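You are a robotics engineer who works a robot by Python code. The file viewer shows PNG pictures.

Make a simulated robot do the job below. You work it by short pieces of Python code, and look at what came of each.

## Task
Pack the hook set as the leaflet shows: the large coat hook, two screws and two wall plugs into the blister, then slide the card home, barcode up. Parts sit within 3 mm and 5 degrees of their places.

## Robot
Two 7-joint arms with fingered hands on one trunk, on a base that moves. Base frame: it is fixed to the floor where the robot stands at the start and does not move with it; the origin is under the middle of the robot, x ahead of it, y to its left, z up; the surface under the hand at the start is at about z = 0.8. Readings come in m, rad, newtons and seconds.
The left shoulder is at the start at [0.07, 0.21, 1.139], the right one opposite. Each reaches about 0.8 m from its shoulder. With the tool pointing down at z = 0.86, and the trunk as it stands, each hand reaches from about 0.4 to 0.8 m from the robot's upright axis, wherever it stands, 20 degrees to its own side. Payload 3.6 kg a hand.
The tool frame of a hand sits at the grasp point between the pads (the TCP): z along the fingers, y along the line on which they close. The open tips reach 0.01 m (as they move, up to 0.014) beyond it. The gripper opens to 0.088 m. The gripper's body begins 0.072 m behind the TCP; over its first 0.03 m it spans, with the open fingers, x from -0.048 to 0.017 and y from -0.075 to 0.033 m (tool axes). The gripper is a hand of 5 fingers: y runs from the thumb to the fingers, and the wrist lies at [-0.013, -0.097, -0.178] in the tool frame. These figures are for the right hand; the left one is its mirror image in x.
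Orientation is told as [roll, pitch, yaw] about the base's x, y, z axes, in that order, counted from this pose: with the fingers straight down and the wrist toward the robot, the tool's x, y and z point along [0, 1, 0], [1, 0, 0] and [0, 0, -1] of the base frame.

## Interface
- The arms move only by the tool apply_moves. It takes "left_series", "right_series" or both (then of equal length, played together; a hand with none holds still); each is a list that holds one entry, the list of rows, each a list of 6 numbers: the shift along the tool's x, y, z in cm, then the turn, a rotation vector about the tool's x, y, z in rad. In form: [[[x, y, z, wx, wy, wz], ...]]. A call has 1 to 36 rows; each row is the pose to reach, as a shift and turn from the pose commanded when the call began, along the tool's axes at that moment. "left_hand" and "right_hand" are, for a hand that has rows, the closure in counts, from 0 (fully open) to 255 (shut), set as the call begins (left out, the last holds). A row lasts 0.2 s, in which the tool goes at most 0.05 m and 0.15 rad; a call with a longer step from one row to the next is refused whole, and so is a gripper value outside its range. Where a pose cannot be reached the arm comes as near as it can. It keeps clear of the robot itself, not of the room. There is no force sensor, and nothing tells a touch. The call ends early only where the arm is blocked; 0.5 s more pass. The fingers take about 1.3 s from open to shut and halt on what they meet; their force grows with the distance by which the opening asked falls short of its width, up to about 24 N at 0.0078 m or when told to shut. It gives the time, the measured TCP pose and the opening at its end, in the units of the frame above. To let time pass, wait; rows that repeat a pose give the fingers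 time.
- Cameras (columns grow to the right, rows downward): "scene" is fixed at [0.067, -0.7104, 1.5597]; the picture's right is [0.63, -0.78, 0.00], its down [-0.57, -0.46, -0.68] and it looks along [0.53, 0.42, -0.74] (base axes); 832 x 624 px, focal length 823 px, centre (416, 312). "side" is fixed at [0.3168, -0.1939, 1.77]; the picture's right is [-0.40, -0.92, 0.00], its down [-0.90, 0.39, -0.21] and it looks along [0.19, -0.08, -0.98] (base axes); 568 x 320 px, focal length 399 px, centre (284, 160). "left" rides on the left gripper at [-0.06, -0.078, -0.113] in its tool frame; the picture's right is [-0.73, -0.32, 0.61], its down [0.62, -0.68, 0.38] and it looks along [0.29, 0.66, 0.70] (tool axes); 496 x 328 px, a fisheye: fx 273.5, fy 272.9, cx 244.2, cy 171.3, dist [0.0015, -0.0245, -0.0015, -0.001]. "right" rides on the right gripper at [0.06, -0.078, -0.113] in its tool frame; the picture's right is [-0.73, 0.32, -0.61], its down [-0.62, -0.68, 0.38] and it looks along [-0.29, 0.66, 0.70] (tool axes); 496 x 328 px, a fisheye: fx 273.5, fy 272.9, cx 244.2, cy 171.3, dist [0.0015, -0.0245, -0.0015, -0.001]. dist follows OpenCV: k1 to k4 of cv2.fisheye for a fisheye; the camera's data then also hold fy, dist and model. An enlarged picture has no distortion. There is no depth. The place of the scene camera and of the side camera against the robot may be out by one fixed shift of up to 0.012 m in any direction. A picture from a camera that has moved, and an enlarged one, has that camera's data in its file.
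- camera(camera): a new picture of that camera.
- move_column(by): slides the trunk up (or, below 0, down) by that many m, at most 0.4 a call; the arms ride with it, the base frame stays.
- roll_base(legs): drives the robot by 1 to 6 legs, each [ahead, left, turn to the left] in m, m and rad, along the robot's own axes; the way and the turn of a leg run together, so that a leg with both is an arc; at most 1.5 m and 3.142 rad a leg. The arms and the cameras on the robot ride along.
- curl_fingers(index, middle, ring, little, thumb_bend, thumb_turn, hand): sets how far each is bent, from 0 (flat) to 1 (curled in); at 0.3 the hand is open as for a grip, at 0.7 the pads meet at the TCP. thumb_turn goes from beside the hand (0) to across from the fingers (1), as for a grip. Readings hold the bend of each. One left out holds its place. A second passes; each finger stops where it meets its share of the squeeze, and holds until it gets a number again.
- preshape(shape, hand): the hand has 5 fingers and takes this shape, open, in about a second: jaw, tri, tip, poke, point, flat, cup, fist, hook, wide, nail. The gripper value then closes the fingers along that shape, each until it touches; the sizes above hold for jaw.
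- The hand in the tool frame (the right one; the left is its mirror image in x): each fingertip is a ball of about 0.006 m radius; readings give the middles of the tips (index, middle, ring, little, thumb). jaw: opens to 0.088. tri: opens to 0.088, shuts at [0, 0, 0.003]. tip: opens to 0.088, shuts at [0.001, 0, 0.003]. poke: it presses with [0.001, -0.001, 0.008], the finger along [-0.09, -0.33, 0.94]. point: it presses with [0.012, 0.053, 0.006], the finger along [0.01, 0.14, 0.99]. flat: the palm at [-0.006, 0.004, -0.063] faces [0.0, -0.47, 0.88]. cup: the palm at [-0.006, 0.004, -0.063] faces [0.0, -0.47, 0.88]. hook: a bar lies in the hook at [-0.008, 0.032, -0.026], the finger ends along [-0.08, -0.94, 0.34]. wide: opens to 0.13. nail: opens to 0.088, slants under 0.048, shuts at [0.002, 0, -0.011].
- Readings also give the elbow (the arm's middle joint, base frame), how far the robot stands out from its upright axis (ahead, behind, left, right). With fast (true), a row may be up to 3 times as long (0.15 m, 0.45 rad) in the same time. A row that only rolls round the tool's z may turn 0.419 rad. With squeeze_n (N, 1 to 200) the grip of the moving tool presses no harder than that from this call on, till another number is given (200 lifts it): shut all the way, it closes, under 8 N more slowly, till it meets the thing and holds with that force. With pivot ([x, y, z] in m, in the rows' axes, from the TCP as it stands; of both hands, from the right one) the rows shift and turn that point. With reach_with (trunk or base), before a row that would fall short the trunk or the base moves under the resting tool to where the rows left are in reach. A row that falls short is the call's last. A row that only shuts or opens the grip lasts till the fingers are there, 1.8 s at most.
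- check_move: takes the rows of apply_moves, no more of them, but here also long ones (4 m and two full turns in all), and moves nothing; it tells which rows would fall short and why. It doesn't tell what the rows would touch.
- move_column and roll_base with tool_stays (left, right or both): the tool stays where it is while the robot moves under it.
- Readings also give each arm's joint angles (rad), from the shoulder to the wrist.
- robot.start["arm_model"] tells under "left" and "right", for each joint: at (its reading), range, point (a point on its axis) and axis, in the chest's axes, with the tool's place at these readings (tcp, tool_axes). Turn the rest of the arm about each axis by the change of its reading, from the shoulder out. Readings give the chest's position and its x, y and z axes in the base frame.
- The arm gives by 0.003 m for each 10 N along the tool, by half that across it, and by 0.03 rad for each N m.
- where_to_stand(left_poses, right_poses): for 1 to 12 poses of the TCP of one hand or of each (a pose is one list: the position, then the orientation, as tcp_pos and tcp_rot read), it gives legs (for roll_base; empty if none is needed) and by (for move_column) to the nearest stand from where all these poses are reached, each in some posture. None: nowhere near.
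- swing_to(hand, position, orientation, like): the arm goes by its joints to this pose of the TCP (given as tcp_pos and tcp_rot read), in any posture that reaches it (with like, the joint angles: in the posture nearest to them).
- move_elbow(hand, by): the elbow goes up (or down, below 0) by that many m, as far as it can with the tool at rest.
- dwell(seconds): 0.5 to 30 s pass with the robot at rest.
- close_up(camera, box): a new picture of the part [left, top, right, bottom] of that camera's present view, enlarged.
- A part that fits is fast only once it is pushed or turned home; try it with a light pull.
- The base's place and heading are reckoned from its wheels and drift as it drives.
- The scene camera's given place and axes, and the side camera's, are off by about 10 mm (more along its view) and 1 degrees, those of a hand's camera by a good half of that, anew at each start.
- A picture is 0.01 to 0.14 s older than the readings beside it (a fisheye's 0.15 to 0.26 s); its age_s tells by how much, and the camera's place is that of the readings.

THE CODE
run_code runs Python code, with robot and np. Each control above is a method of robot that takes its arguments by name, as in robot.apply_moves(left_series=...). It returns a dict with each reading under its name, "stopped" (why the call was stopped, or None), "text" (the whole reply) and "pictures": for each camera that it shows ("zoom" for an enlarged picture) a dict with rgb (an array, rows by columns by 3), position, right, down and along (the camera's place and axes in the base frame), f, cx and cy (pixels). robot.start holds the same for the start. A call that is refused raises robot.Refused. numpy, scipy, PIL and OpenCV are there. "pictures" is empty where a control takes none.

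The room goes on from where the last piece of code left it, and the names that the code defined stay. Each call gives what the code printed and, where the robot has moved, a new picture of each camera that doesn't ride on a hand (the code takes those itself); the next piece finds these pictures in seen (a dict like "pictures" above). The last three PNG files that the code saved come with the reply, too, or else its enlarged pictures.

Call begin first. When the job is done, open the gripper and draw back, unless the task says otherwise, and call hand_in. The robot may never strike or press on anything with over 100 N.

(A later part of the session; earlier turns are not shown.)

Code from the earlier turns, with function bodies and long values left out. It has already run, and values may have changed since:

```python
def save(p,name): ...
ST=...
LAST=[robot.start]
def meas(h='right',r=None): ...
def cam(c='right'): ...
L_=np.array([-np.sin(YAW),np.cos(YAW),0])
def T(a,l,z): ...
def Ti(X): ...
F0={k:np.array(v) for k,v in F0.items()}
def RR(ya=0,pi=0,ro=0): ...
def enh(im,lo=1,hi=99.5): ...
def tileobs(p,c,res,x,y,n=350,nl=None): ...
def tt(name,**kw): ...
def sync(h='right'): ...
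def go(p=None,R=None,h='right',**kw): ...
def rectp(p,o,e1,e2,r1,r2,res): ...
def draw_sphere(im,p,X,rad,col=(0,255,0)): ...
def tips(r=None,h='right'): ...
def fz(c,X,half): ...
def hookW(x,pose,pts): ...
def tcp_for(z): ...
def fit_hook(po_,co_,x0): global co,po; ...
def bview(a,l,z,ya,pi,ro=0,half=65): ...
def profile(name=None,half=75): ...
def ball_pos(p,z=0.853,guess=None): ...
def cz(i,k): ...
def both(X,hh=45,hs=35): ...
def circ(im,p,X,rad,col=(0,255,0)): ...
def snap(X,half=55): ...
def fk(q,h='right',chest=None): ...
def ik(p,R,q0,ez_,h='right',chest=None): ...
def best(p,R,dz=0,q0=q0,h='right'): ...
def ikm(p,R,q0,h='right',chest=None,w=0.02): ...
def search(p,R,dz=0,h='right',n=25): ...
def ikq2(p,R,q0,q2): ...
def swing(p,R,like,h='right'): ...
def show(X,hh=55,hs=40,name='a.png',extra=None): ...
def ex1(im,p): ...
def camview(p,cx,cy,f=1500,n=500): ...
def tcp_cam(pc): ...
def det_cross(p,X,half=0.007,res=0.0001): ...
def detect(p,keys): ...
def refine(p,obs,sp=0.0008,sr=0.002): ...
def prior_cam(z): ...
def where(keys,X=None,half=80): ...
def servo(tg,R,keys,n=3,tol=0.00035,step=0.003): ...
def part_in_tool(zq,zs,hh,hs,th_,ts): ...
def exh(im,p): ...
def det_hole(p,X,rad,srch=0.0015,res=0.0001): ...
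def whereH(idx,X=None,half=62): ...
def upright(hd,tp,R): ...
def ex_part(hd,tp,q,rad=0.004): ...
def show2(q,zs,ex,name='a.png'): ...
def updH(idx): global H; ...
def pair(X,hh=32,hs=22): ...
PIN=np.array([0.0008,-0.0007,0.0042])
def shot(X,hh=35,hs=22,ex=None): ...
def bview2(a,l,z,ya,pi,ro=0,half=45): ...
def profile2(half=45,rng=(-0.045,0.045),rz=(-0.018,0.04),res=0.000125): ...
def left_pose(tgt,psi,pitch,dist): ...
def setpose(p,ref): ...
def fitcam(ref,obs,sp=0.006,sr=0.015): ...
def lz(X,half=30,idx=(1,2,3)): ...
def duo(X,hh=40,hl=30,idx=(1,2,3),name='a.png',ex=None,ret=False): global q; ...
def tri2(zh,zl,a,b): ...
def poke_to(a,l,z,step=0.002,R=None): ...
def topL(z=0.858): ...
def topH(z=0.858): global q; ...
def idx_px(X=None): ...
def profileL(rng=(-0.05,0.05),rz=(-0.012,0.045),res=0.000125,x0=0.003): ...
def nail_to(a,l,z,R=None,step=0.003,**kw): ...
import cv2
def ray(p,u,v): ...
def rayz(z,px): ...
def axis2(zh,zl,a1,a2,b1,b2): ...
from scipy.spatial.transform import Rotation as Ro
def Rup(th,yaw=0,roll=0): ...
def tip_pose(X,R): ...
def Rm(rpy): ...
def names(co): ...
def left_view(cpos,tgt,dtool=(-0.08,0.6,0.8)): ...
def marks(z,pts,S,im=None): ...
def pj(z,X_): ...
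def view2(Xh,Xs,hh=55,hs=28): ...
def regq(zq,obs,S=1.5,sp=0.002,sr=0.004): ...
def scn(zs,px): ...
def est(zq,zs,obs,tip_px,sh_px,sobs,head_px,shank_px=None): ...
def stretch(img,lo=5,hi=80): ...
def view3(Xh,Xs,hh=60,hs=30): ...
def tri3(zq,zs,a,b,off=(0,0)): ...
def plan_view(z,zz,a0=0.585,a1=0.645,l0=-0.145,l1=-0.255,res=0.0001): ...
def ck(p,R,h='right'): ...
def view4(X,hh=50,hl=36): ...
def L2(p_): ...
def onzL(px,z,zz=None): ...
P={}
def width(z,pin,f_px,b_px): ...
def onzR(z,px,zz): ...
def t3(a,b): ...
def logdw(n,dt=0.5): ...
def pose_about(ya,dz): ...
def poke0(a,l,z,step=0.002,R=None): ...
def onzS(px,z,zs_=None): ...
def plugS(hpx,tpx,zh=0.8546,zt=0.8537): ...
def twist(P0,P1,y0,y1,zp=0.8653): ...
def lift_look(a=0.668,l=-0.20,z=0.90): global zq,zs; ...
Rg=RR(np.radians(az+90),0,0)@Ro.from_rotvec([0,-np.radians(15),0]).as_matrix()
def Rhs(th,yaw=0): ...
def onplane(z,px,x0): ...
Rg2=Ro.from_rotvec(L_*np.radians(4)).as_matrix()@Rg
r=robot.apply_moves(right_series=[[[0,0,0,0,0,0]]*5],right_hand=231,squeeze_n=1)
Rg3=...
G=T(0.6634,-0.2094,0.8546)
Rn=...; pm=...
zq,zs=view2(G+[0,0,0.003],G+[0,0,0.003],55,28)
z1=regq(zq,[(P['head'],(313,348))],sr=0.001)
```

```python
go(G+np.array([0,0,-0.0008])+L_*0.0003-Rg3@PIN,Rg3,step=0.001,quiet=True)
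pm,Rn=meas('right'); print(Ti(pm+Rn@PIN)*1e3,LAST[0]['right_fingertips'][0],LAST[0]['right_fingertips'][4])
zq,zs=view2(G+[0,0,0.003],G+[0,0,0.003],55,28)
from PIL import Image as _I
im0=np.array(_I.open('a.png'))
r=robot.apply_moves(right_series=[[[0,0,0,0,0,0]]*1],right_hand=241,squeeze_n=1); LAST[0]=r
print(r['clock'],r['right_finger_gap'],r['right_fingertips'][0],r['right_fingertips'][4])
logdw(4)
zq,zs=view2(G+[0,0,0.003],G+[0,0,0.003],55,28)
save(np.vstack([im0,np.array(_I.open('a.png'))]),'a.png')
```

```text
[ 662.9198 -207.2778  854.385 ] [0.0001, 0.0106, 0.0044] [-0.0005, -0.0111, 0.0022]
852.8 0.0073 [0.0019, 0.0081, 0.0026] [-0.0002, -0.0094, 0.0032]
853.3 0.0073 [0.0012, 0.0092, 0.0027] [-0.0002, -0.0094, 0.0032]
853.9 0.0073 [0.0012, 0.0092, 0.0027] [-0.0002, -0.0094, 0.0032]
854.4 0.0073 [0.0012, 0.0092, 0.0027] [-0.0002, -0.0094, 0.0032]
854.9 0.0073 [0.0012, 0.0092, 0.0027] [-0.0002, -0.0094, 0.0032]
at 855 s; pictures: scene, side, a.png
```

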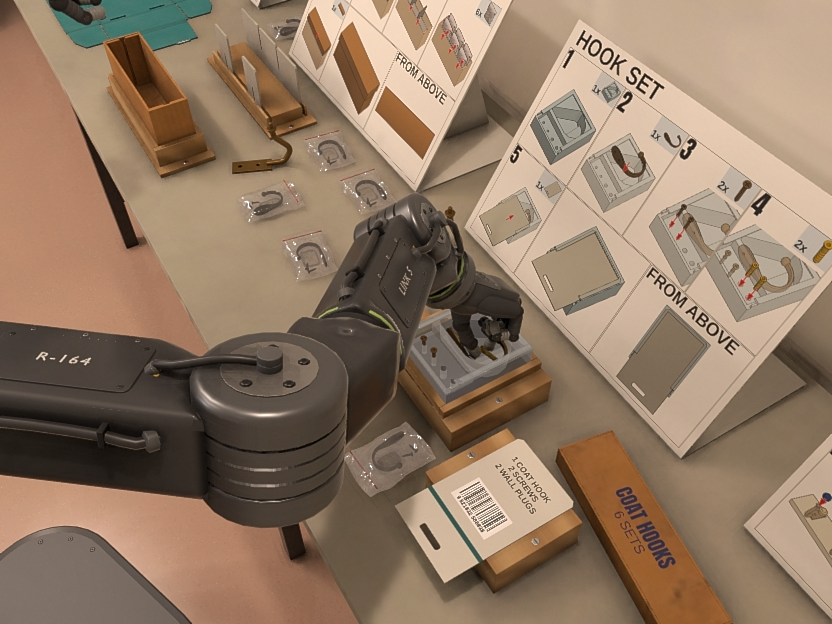

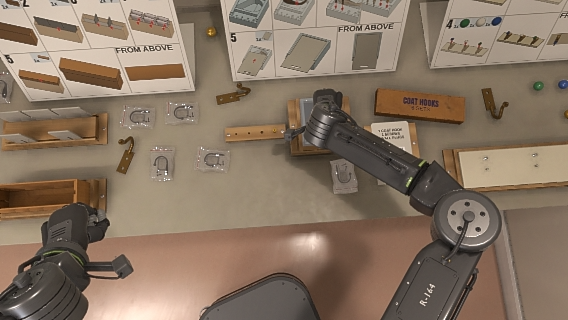

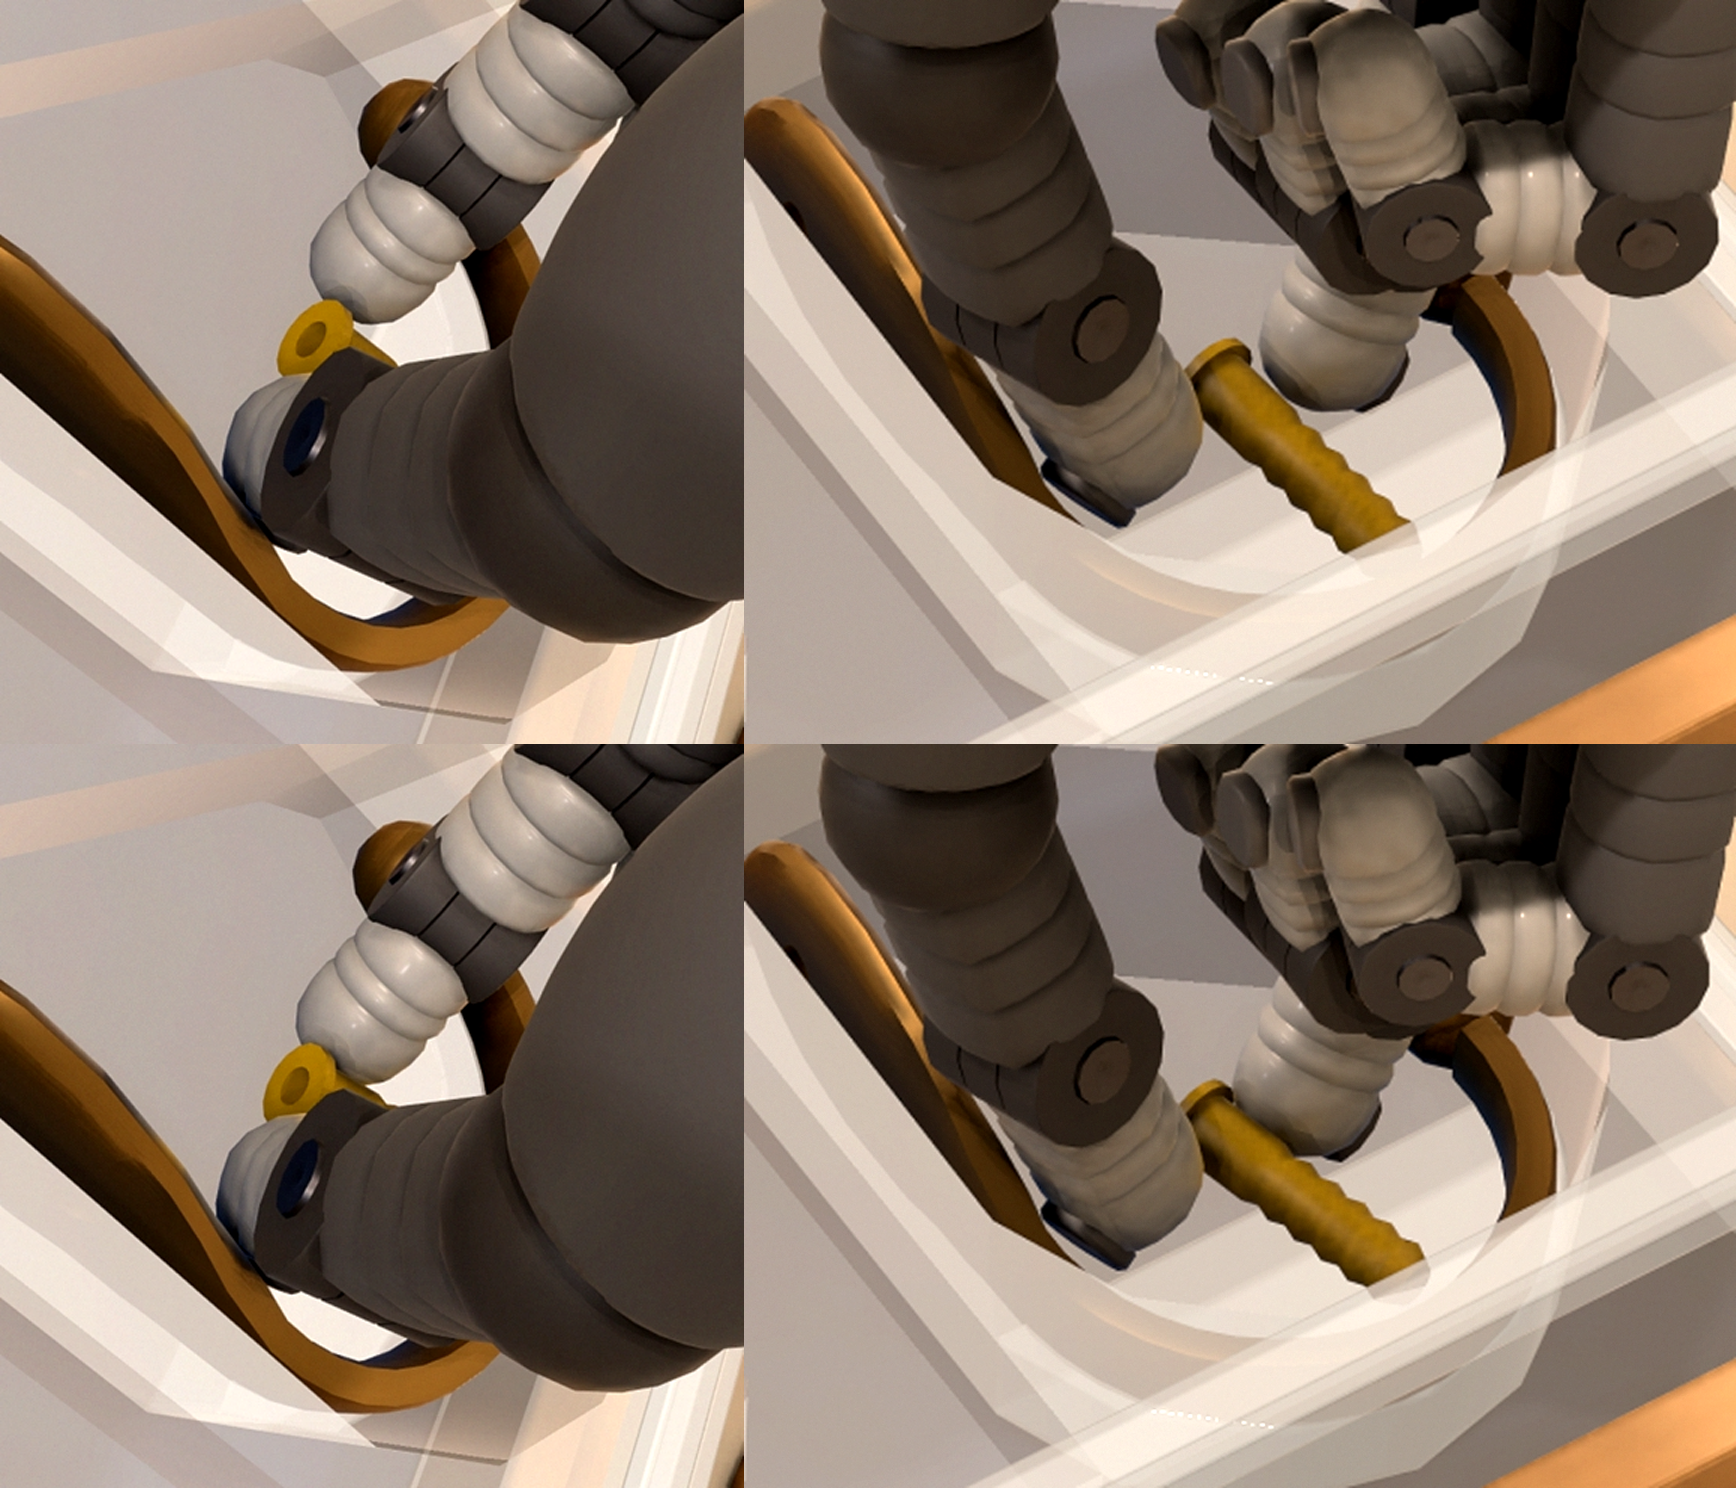

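```python
go(ST['right']['p']+np.array([0,0,0.0042]),Rg3,step=0.001,quiet=True)
pm,Rn=meas('right'); print(Ti(pm+Rn@PIN)*1e3,LAST[0]['right_finger_gap'],LAST[0]['right_fingertips'][0],LAST[0]['right_fingertips'][4])
zq,zs=view2(G+[0,0,0.003],G+[0,0,0.003],55,28)
```

```text
[ 662.908  -208.1301  857.585 ] 0.007 [0.0012, 0.0092, 0.0027] [0.0, -0.0091, 0.0028]
at 857 s; pictures: scene, side, a.png
```

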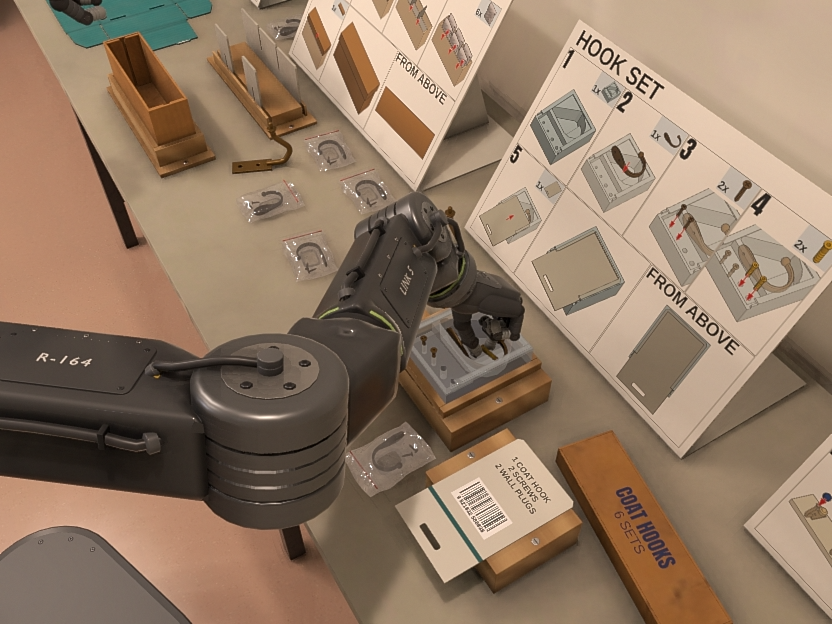

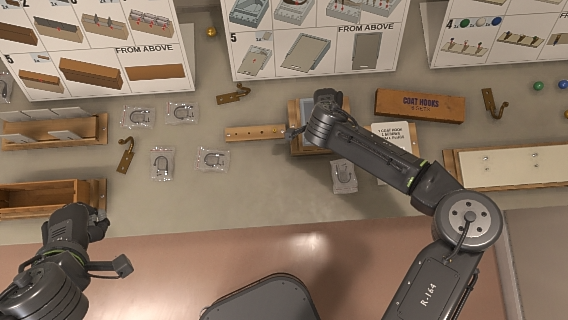

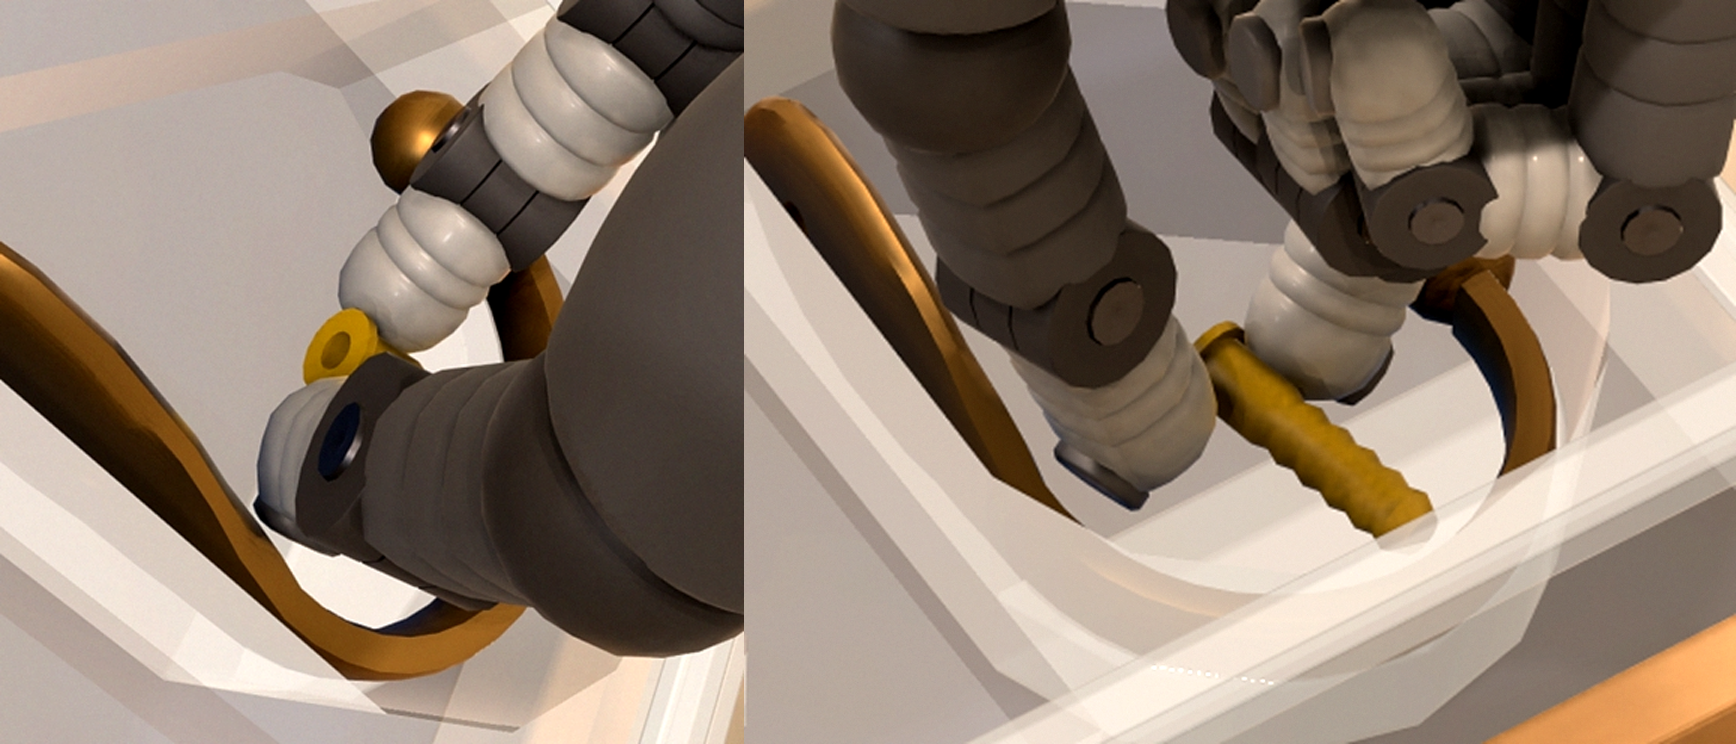

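```python
p_=ST['right']['p'].copy()
go(p_+np.array([0,0,0.034]),Rg3,step=0.007,quiet=True); print(LAST[0]['clock'],LAST[0]['right_finger_gap'])
go(T(0.56,-0.15,0.897),Rg3,step=0.018,quiet=True); print(LAST[0]['clock'],LAST[0]['right_finger_gap'])
go(T(0.535,-0.09,0.83),Rg3,step=0.015,quiet=True); print(LAST[0]['clock'],LAST[0]['right_finger_gap'],LAST[0]['right_joint angles'])
pm,Rn=meas('right')
zq,zs=view2(pm+Rn@np.array([-0.006,0,0.004]),pm+Rn@np.array([-0.006,0,0.004]),50,26)
```

```text
858.5 0.007
860.5 0.007
862.5 0.007 [1.571, 0.942, -2.056, 2.063, 0.73, -1.365, 1.674]
at 863 s; pictures: scene, side, a.png
```

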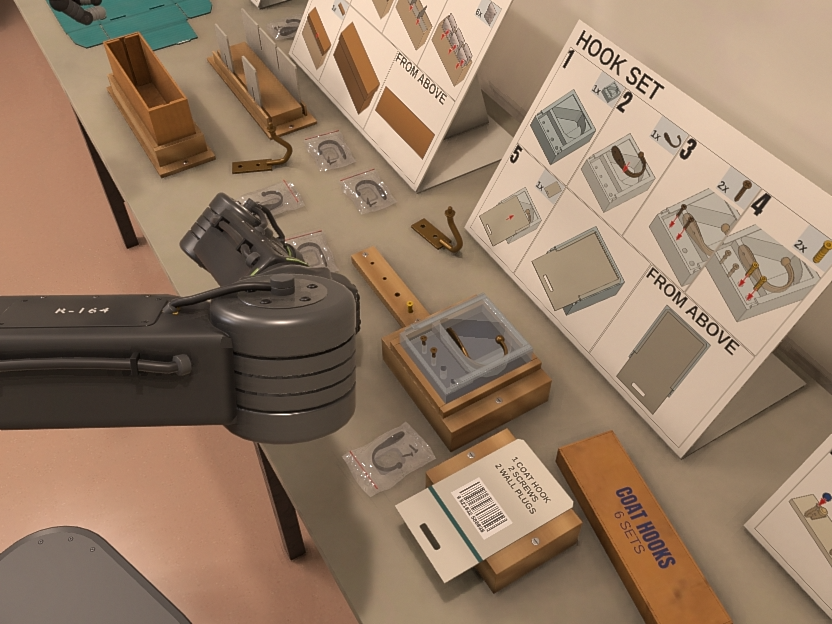

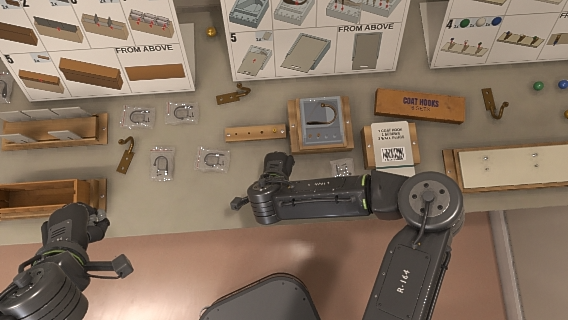

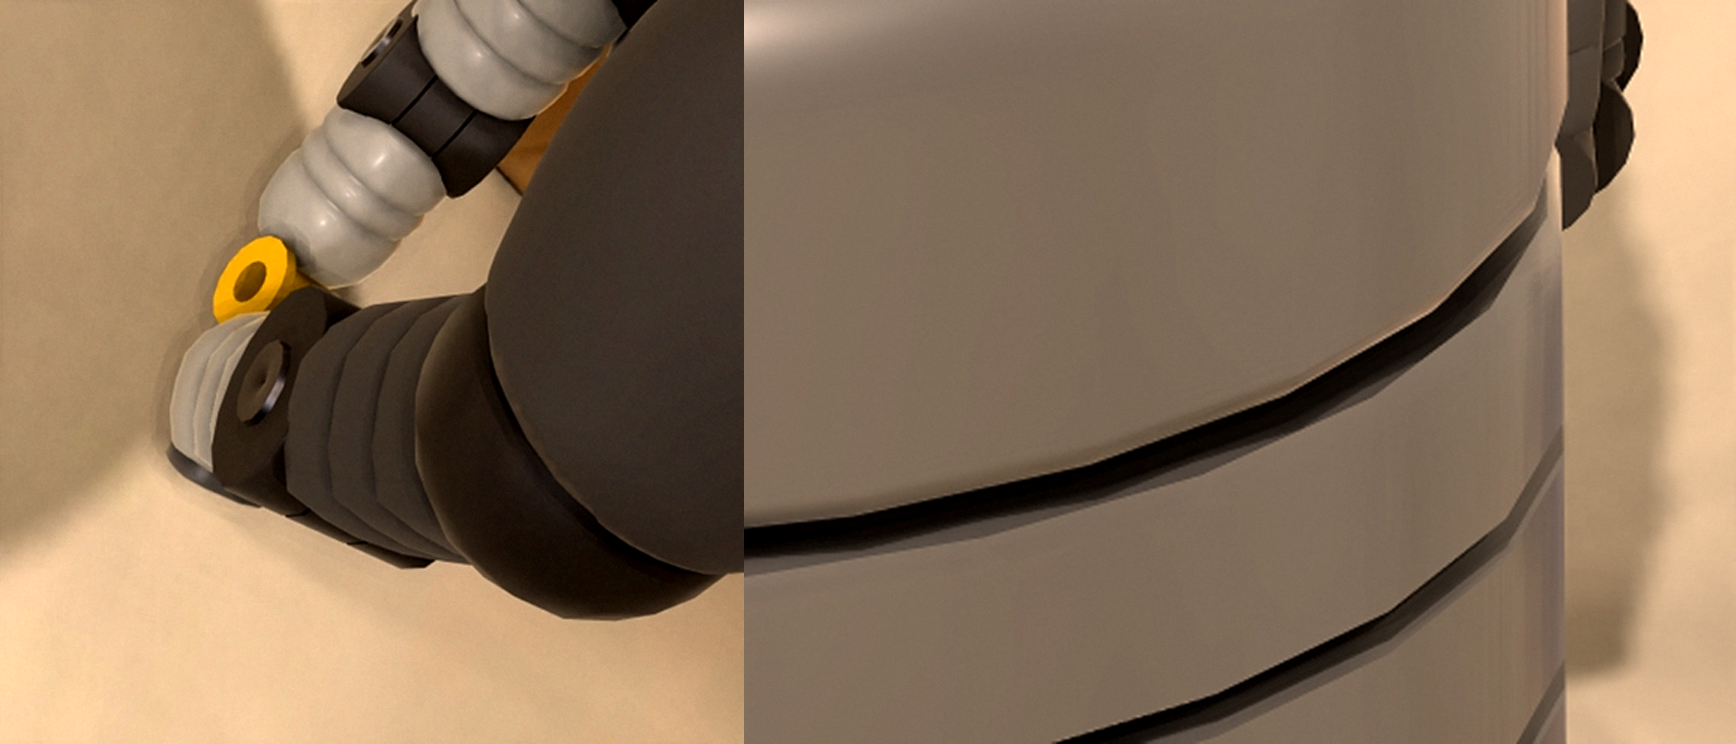

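```python
zs=fz('scene',T(0.643,0.025,0.808),28); zd=fz('side',T(0.643,-0.03,0.81),36)
save(np.hstack([cv2.resize(enh(zs['rgb']),(992,744),interpolation=cv2.INTER_CUBIC),cv2.copyMakeBorder(cv2.resize(enh(zd['rgb']),(992,559),interpolation=cv2.INTER_CUBIC),0,185,0,0,0)]),'a.png')
print(pj(zs,F0['sL'])*744/624, LAST[0]['right_finger_gap'])
```

```text
[473.9569 320.7504] 0.007
at 863 s; pictures: a.png
```

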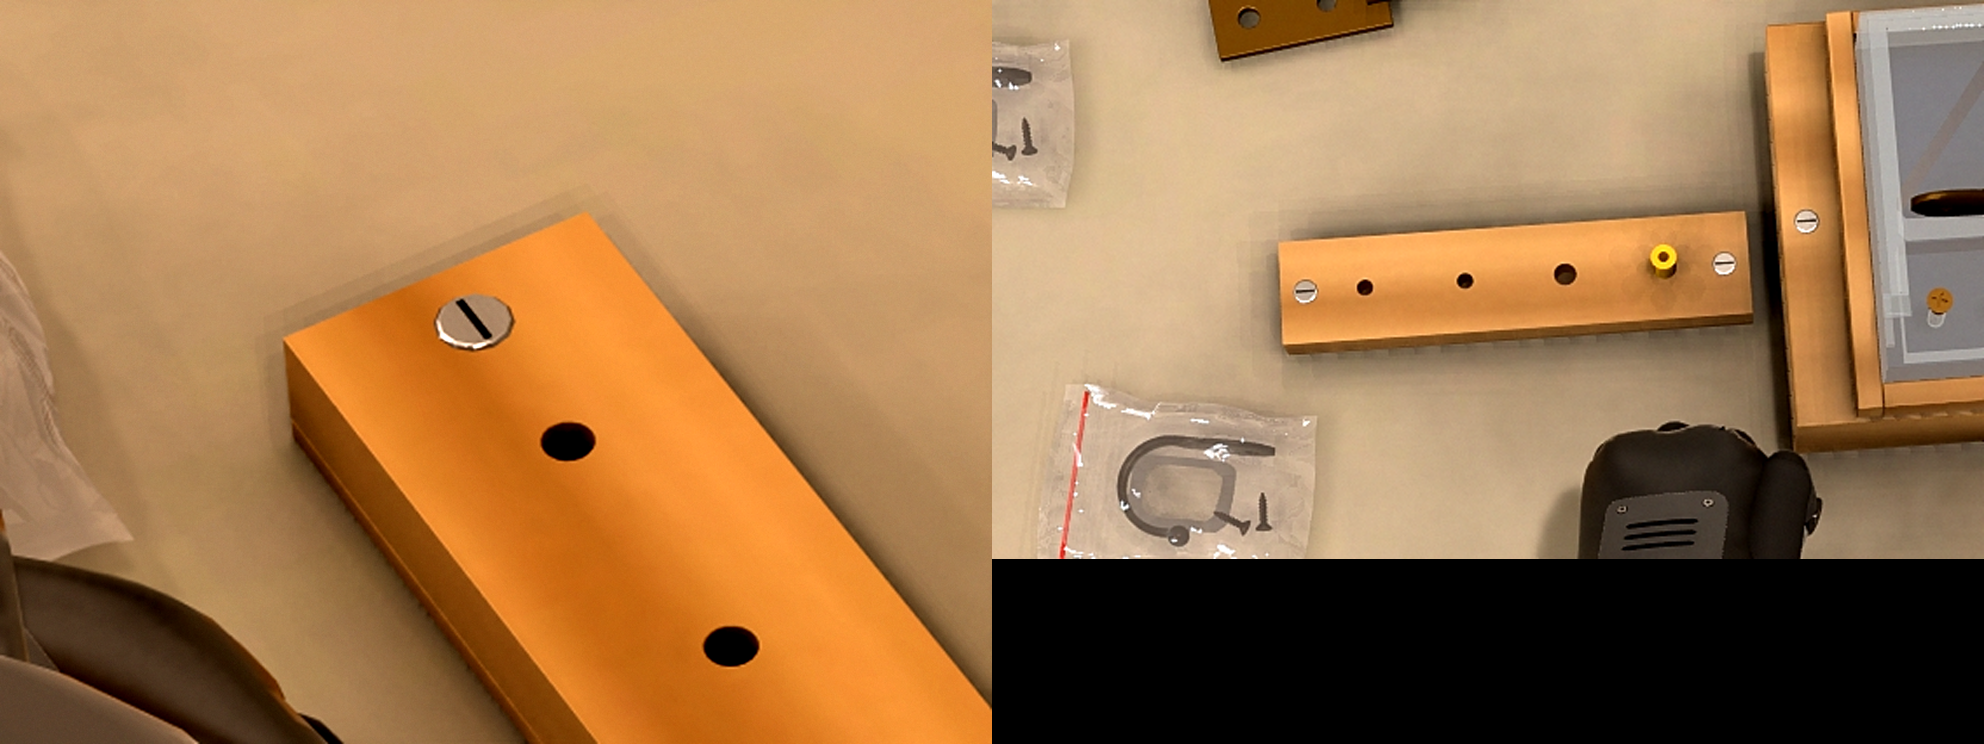

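```python
import inspect
pm,Rn=meas('right'); print(Ti(pm)); print(Rn)
print({k_:v for k_,v in LAST[0].items() if k_ not in('pictures','text')})
```

```text
[ 0.5338 -0.0902  0.8306]
[[ 0.3532  0.9258 -0.1348]
 [ 0.9149 -0.3719 -0.1568]
 [-0.1953 -0.0679 -0.9784]]
{'stopped': None, 'clock': 863.0, 'left_tcp_pos': [0.4665, 0.0535, 1.1146], 'left_tcp_rot': [0.003, -0.002, 0.0], 'left_finger_gap': 0.0, 'left_shape': 'fist', 'left_bend': [1.0, 1.0, 1.0, 1.0, 0.87, 0.85], 'left_fingertips': [[-0.0047, -0.0037, -0.0482], [0.0083, -0.0069, -0.0484], [0.0214, -0.0079, -0.0526], [0.0306, -0.0071, -0.056], [-0.0169, 0.0151, -0.0167]], 'left_joint angles': [2.445, 0.487, -2.051, 2.065, 1.576, -1.154, 1.527], 'left_elbow': [0.2619, 0.3294, 1.3629], 'right_tcp_pos': [0.4718, -0.2654, 0.8306], 'right_tcp_rot': [-0.197, 0.068, -0.382], 'right_finger_gap': 0.007, 'right_shape': 'tip', 'right_bend': [0.68, 0.94, 0.96, 0.97, 0.68, 1.0], 'right_fingertips': [[0.0012, 0.0092, 0.0027], [-0.0076, -0.0025, -0.0418], [-0.0207, -0.0057, -0.0478], [-0.0308, -0.0065, -0.0536], [0.0, -0.0091, 0.0028]], 'right_joint angles': [1.571, 0.941, -2.056, 2.059, 0.73, -1.363, 1.672], 'right_elbow': [0.2716, -0.4437, 1.1398], 'trunk travel left (down, up)': [-0.688, 0.252], 'robot x, y, heading': [0.0003, -0.0016, -0.004], 'stands out': [0.518, 0.267, 0.4, 0.517], 'chest position': [0.0027, -0.0006, 1.1541], 'chest axes': [[1.0, 0.0, -0.0026], [0.0, 1.0, 0.0006], [0.0026, -0.0006, 1.0]]}
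at 863 s; pictures: none, as the robot has not moved
```

```python
Pp=pm+Rn@PIN
zq,zs=view2(Pp,Pp,70,35)
S_=cam('scene'); save(S_['rgb'],'b.png')
z2=fz('scene',T(0.64,-0.02,0.81),70); save(cv2.resize(enh(z2['rgb']),(1248,936),interpolation=cv2.INTER_CUBIC),'c.png')
```

```text
at 864 s; pictures: scene, side, a.png, b.png, c.png
```

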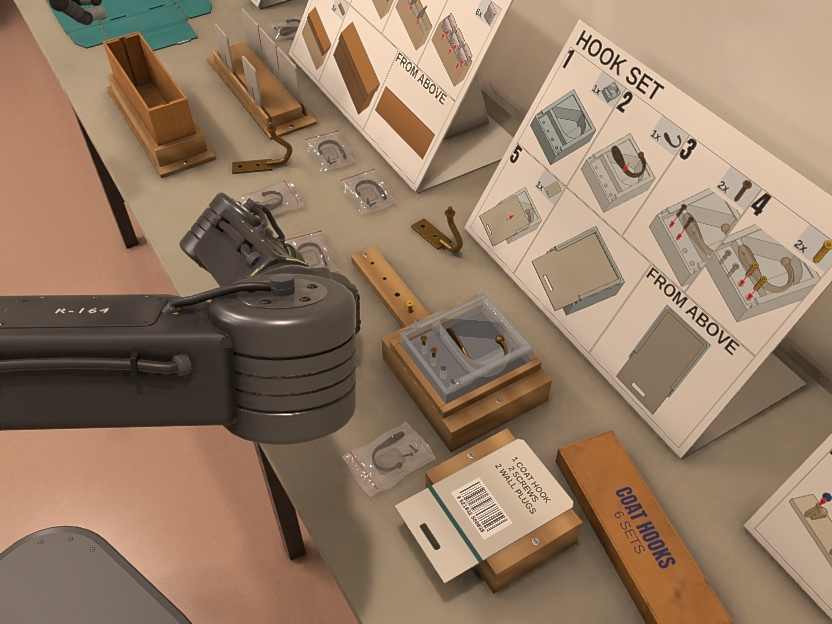

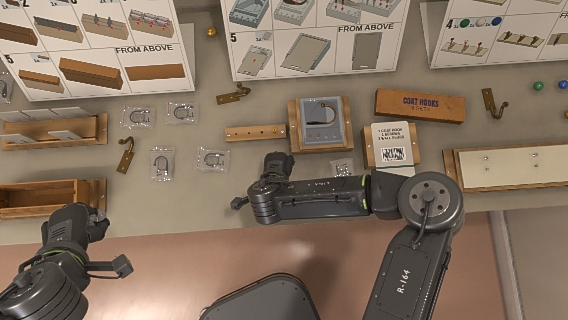

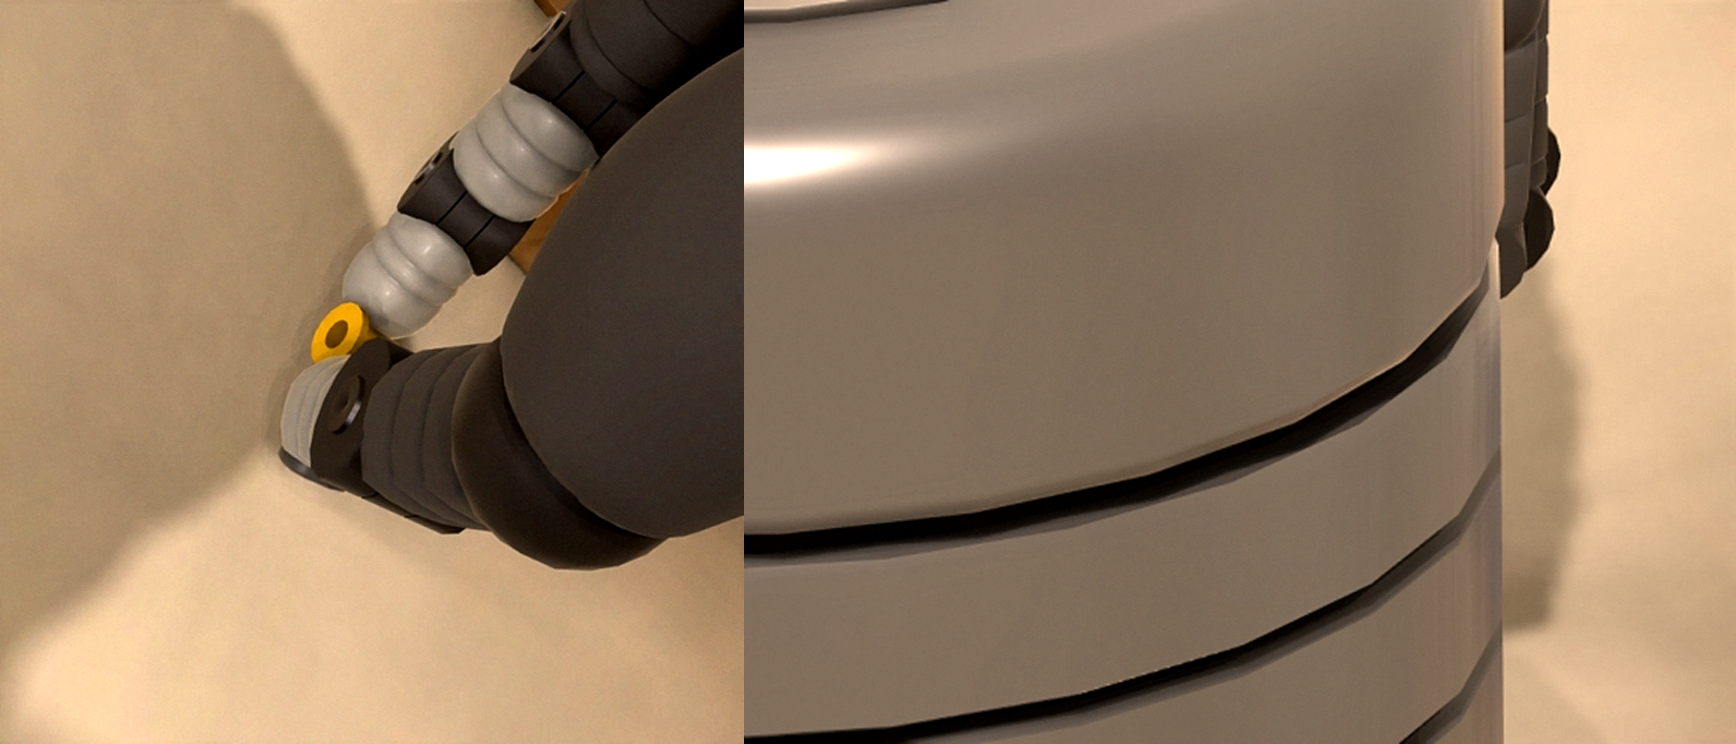

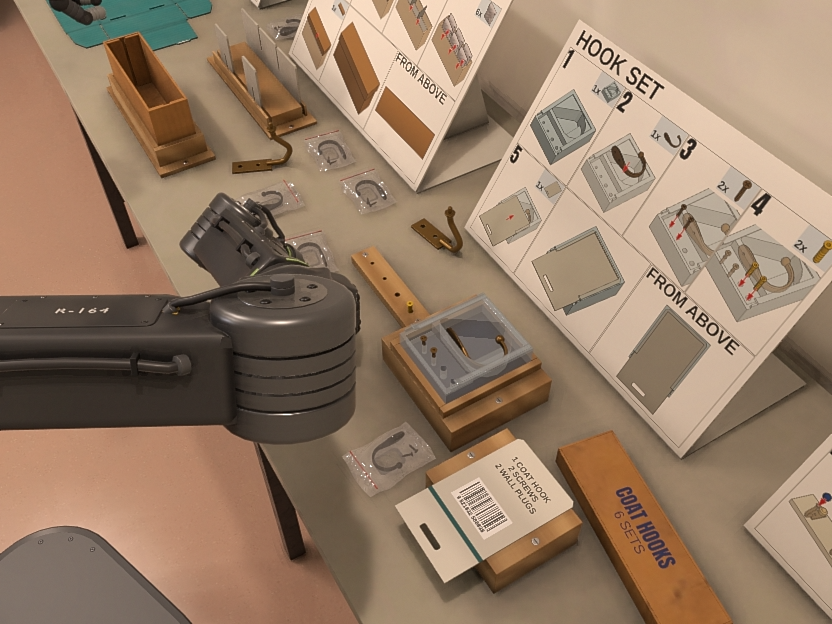

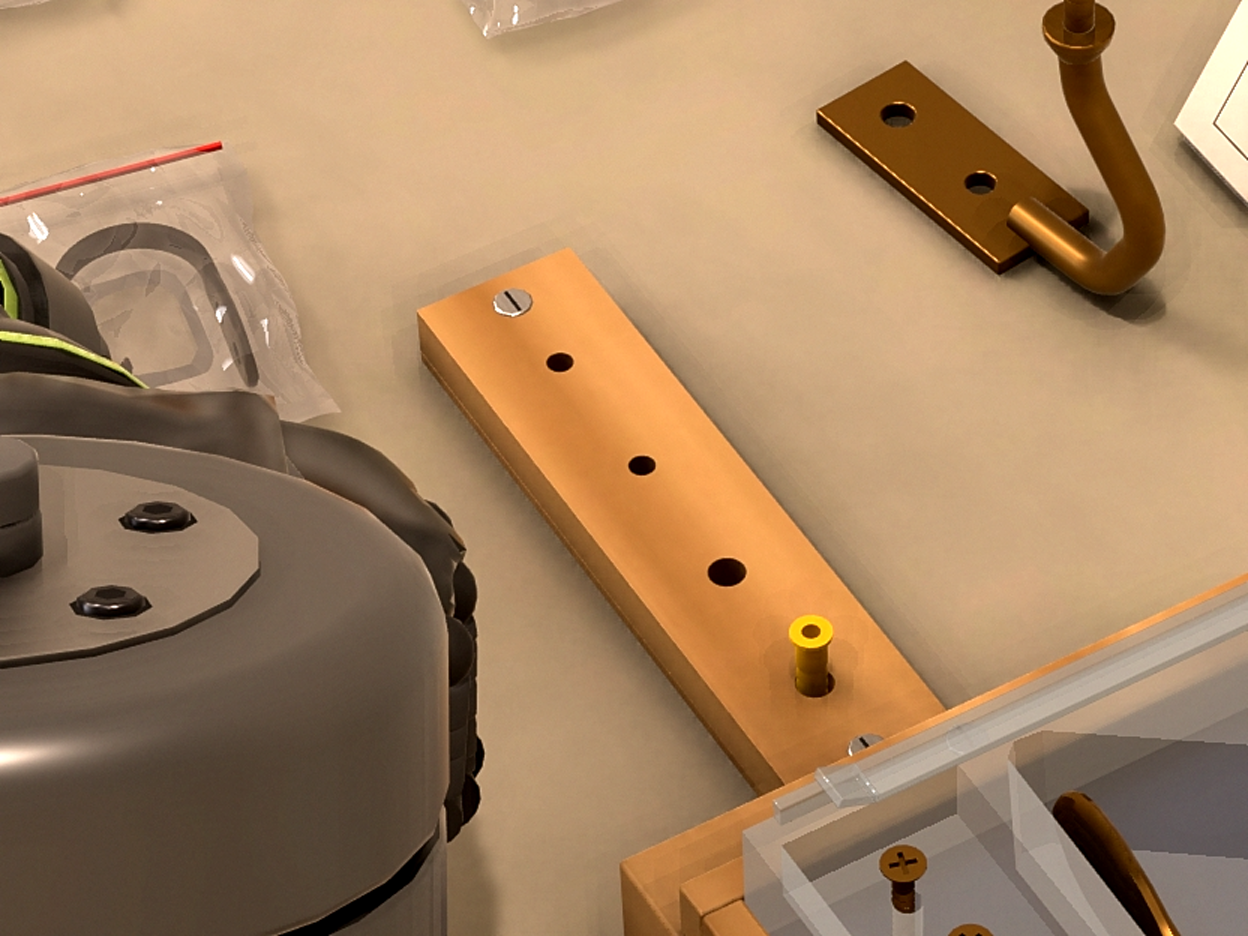

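```python
print(Ti(ST['right']['p']))
for ro in [0,0.3,0.6,0.7]:
    R1=RR(0,0,ro); print(ro, Ti(R1[:,0]).round(2),Ti(R1[:,2]).round(2), ck(T(0.643,0.06,0.83),R1))
go(T(0.535,-0.09,0.86),None,step=0.008,quiet=True)
go(T(0.643,0.055,0.86),RR(0,0,0),step=0.01,astep=0.03)
go(T(0.643,0.055,0.84),RR(0,0,0),step=0.008,astep=0.03)
pm,Rn=meas('right'); Pp=pm+Rn@PIN
zq,zs=view2(Pp,Pp+T(0,-0.012,-0.01),55,28)
```

```text
[ 0.535 -0.09   0.83 ]
0 [-0.  1.  0.] [ 0.  0. -1.] ok
0.3 [-0.    0.96  0.3 ] [-0.    0.3  -0.96] ok
0.6 [-0.    0.83  0.56] [ 0.    0.56 -0.83] ok
0.7 [0.   0.76 0.64] [-0.    0.64 -0.76] ok
at [ 0.6238 -0.1644  0.8606] rpy [-0.002  0.002 -0.34 ] err mm [0.0877 1.3013 0.6   ] gap 0.007 t 869.5
at [ 0.6238 -0.1655  0.8411] rpy [-0.002  0.002 -0.34 ] err mm [0.0877 0.2013 1.1   ] gap 0.007 t 870.7
at 871 s; pictures: scene, side, a.png
```

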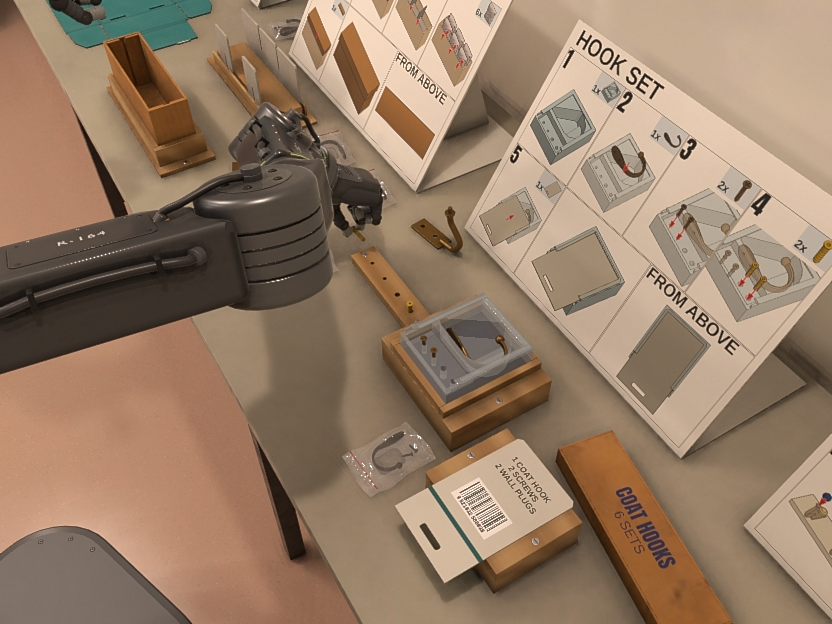

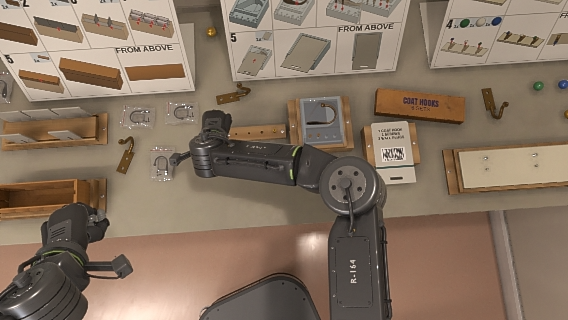

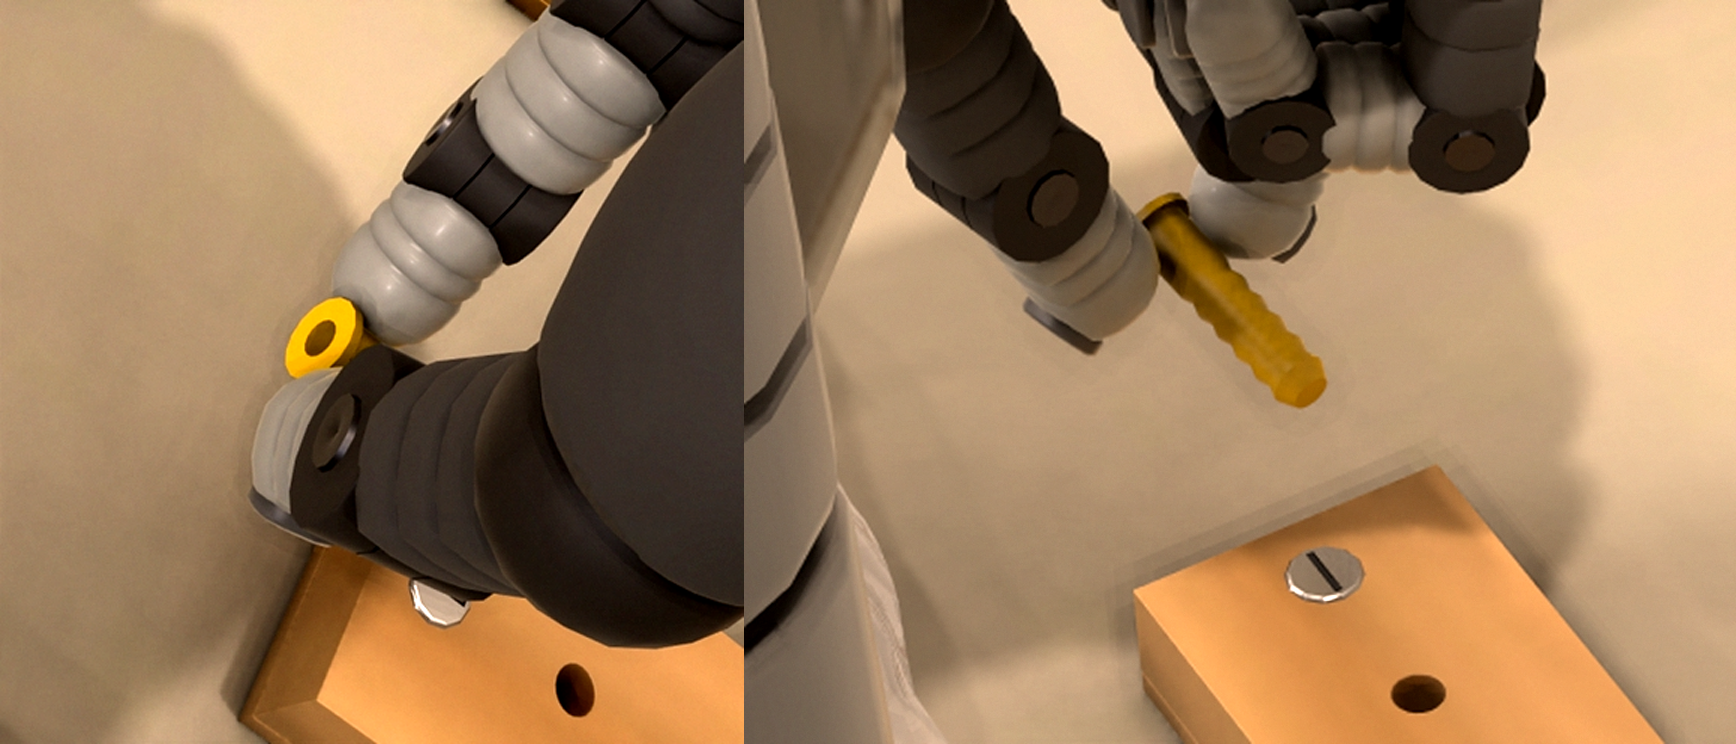

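```python
Xc,e=tri3(zq,zs,(318,338),(1163,210)); print('collar',Ti(Xc),e,'tool',Rn.T@(Xc-pm)*1e3)
def tip_on_sphere(zs,px,Xc,Lp=0.025):
    o_,d_=ray(zs,*scn(zs,px)); t0=(Xc-o_)@d_; h2=Lp**2-np.sum((o_+d_*t0-Xc)**2)
    return [o_+d_*(t0+s_*np.sqrt(max(h2,0))) for s_ in(-1,1)]
for Xt in tip_on_sphere(zs,(1303,391),Xc): print(Ti(Xt),'tool',Rn.T@(Xt-pm)*1e3,'dir',Rn.T@(Xt-Xc)/0.025)
for px in [(1136,590),(1436,466),(1324,573),(1418,693)]: print(Ti(onzS(px,0.8112)))
```

```text
collar [0.6427 0.0602 0.8342] [0.87, 0.87] tool [ 5.0266 -0.2375  6.8659]
[0.6453 0.0359 0.8293] tool [-19.3407   2.2613  11.865 ] dir [-0.9747  0.1     0.2   ]
[0.6527 0.0509 0.8133] tool [-4.2695  9.7114 27.8326] dir [-0.3718  0.398   0.8387]
[0.6261 0.0368 0.8112]
[0.6597 0.0366 0.8112]
[0.643  0.0293 0.8112]
[0.6428 0.01   0.8112]
at 871 s; pictures: none, as the robot has not moved
```

```python
PV=np.array([0.0015,0,0.0075])
def gopv(a,l,z,ro,step=0.004,astep=0.03,**kw):
    R1=RR(0,0,ro); return go(T(a,l,z)-R1@PV,R1,step=step,astep=astep,**kw)
gopv(0.641,0.062,0.835,0.3,quiet=True)
gopv(0.641,0.062,0.835,0.6,quiet=True)
gopv(0.641,0.060,0.8202,0.6)
pm,Rn=meas('right'); Pp=pm+Rn@PV; print(Ti(Pp))
zq,zs=view2(Pp,Pp+T(0,-0.012,-0.01),65,28)
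```

```text
at [ 0.6207 -0.1661  0.8263] rpy [ 0.6    0.005 -0.342] err mm [-0.9703 -0.6301  0.7569] gap 0.0069 t 877.6
[0.6403 0.0591 0.821 ]
at 878 s; pictures: scene, side, a.png
```

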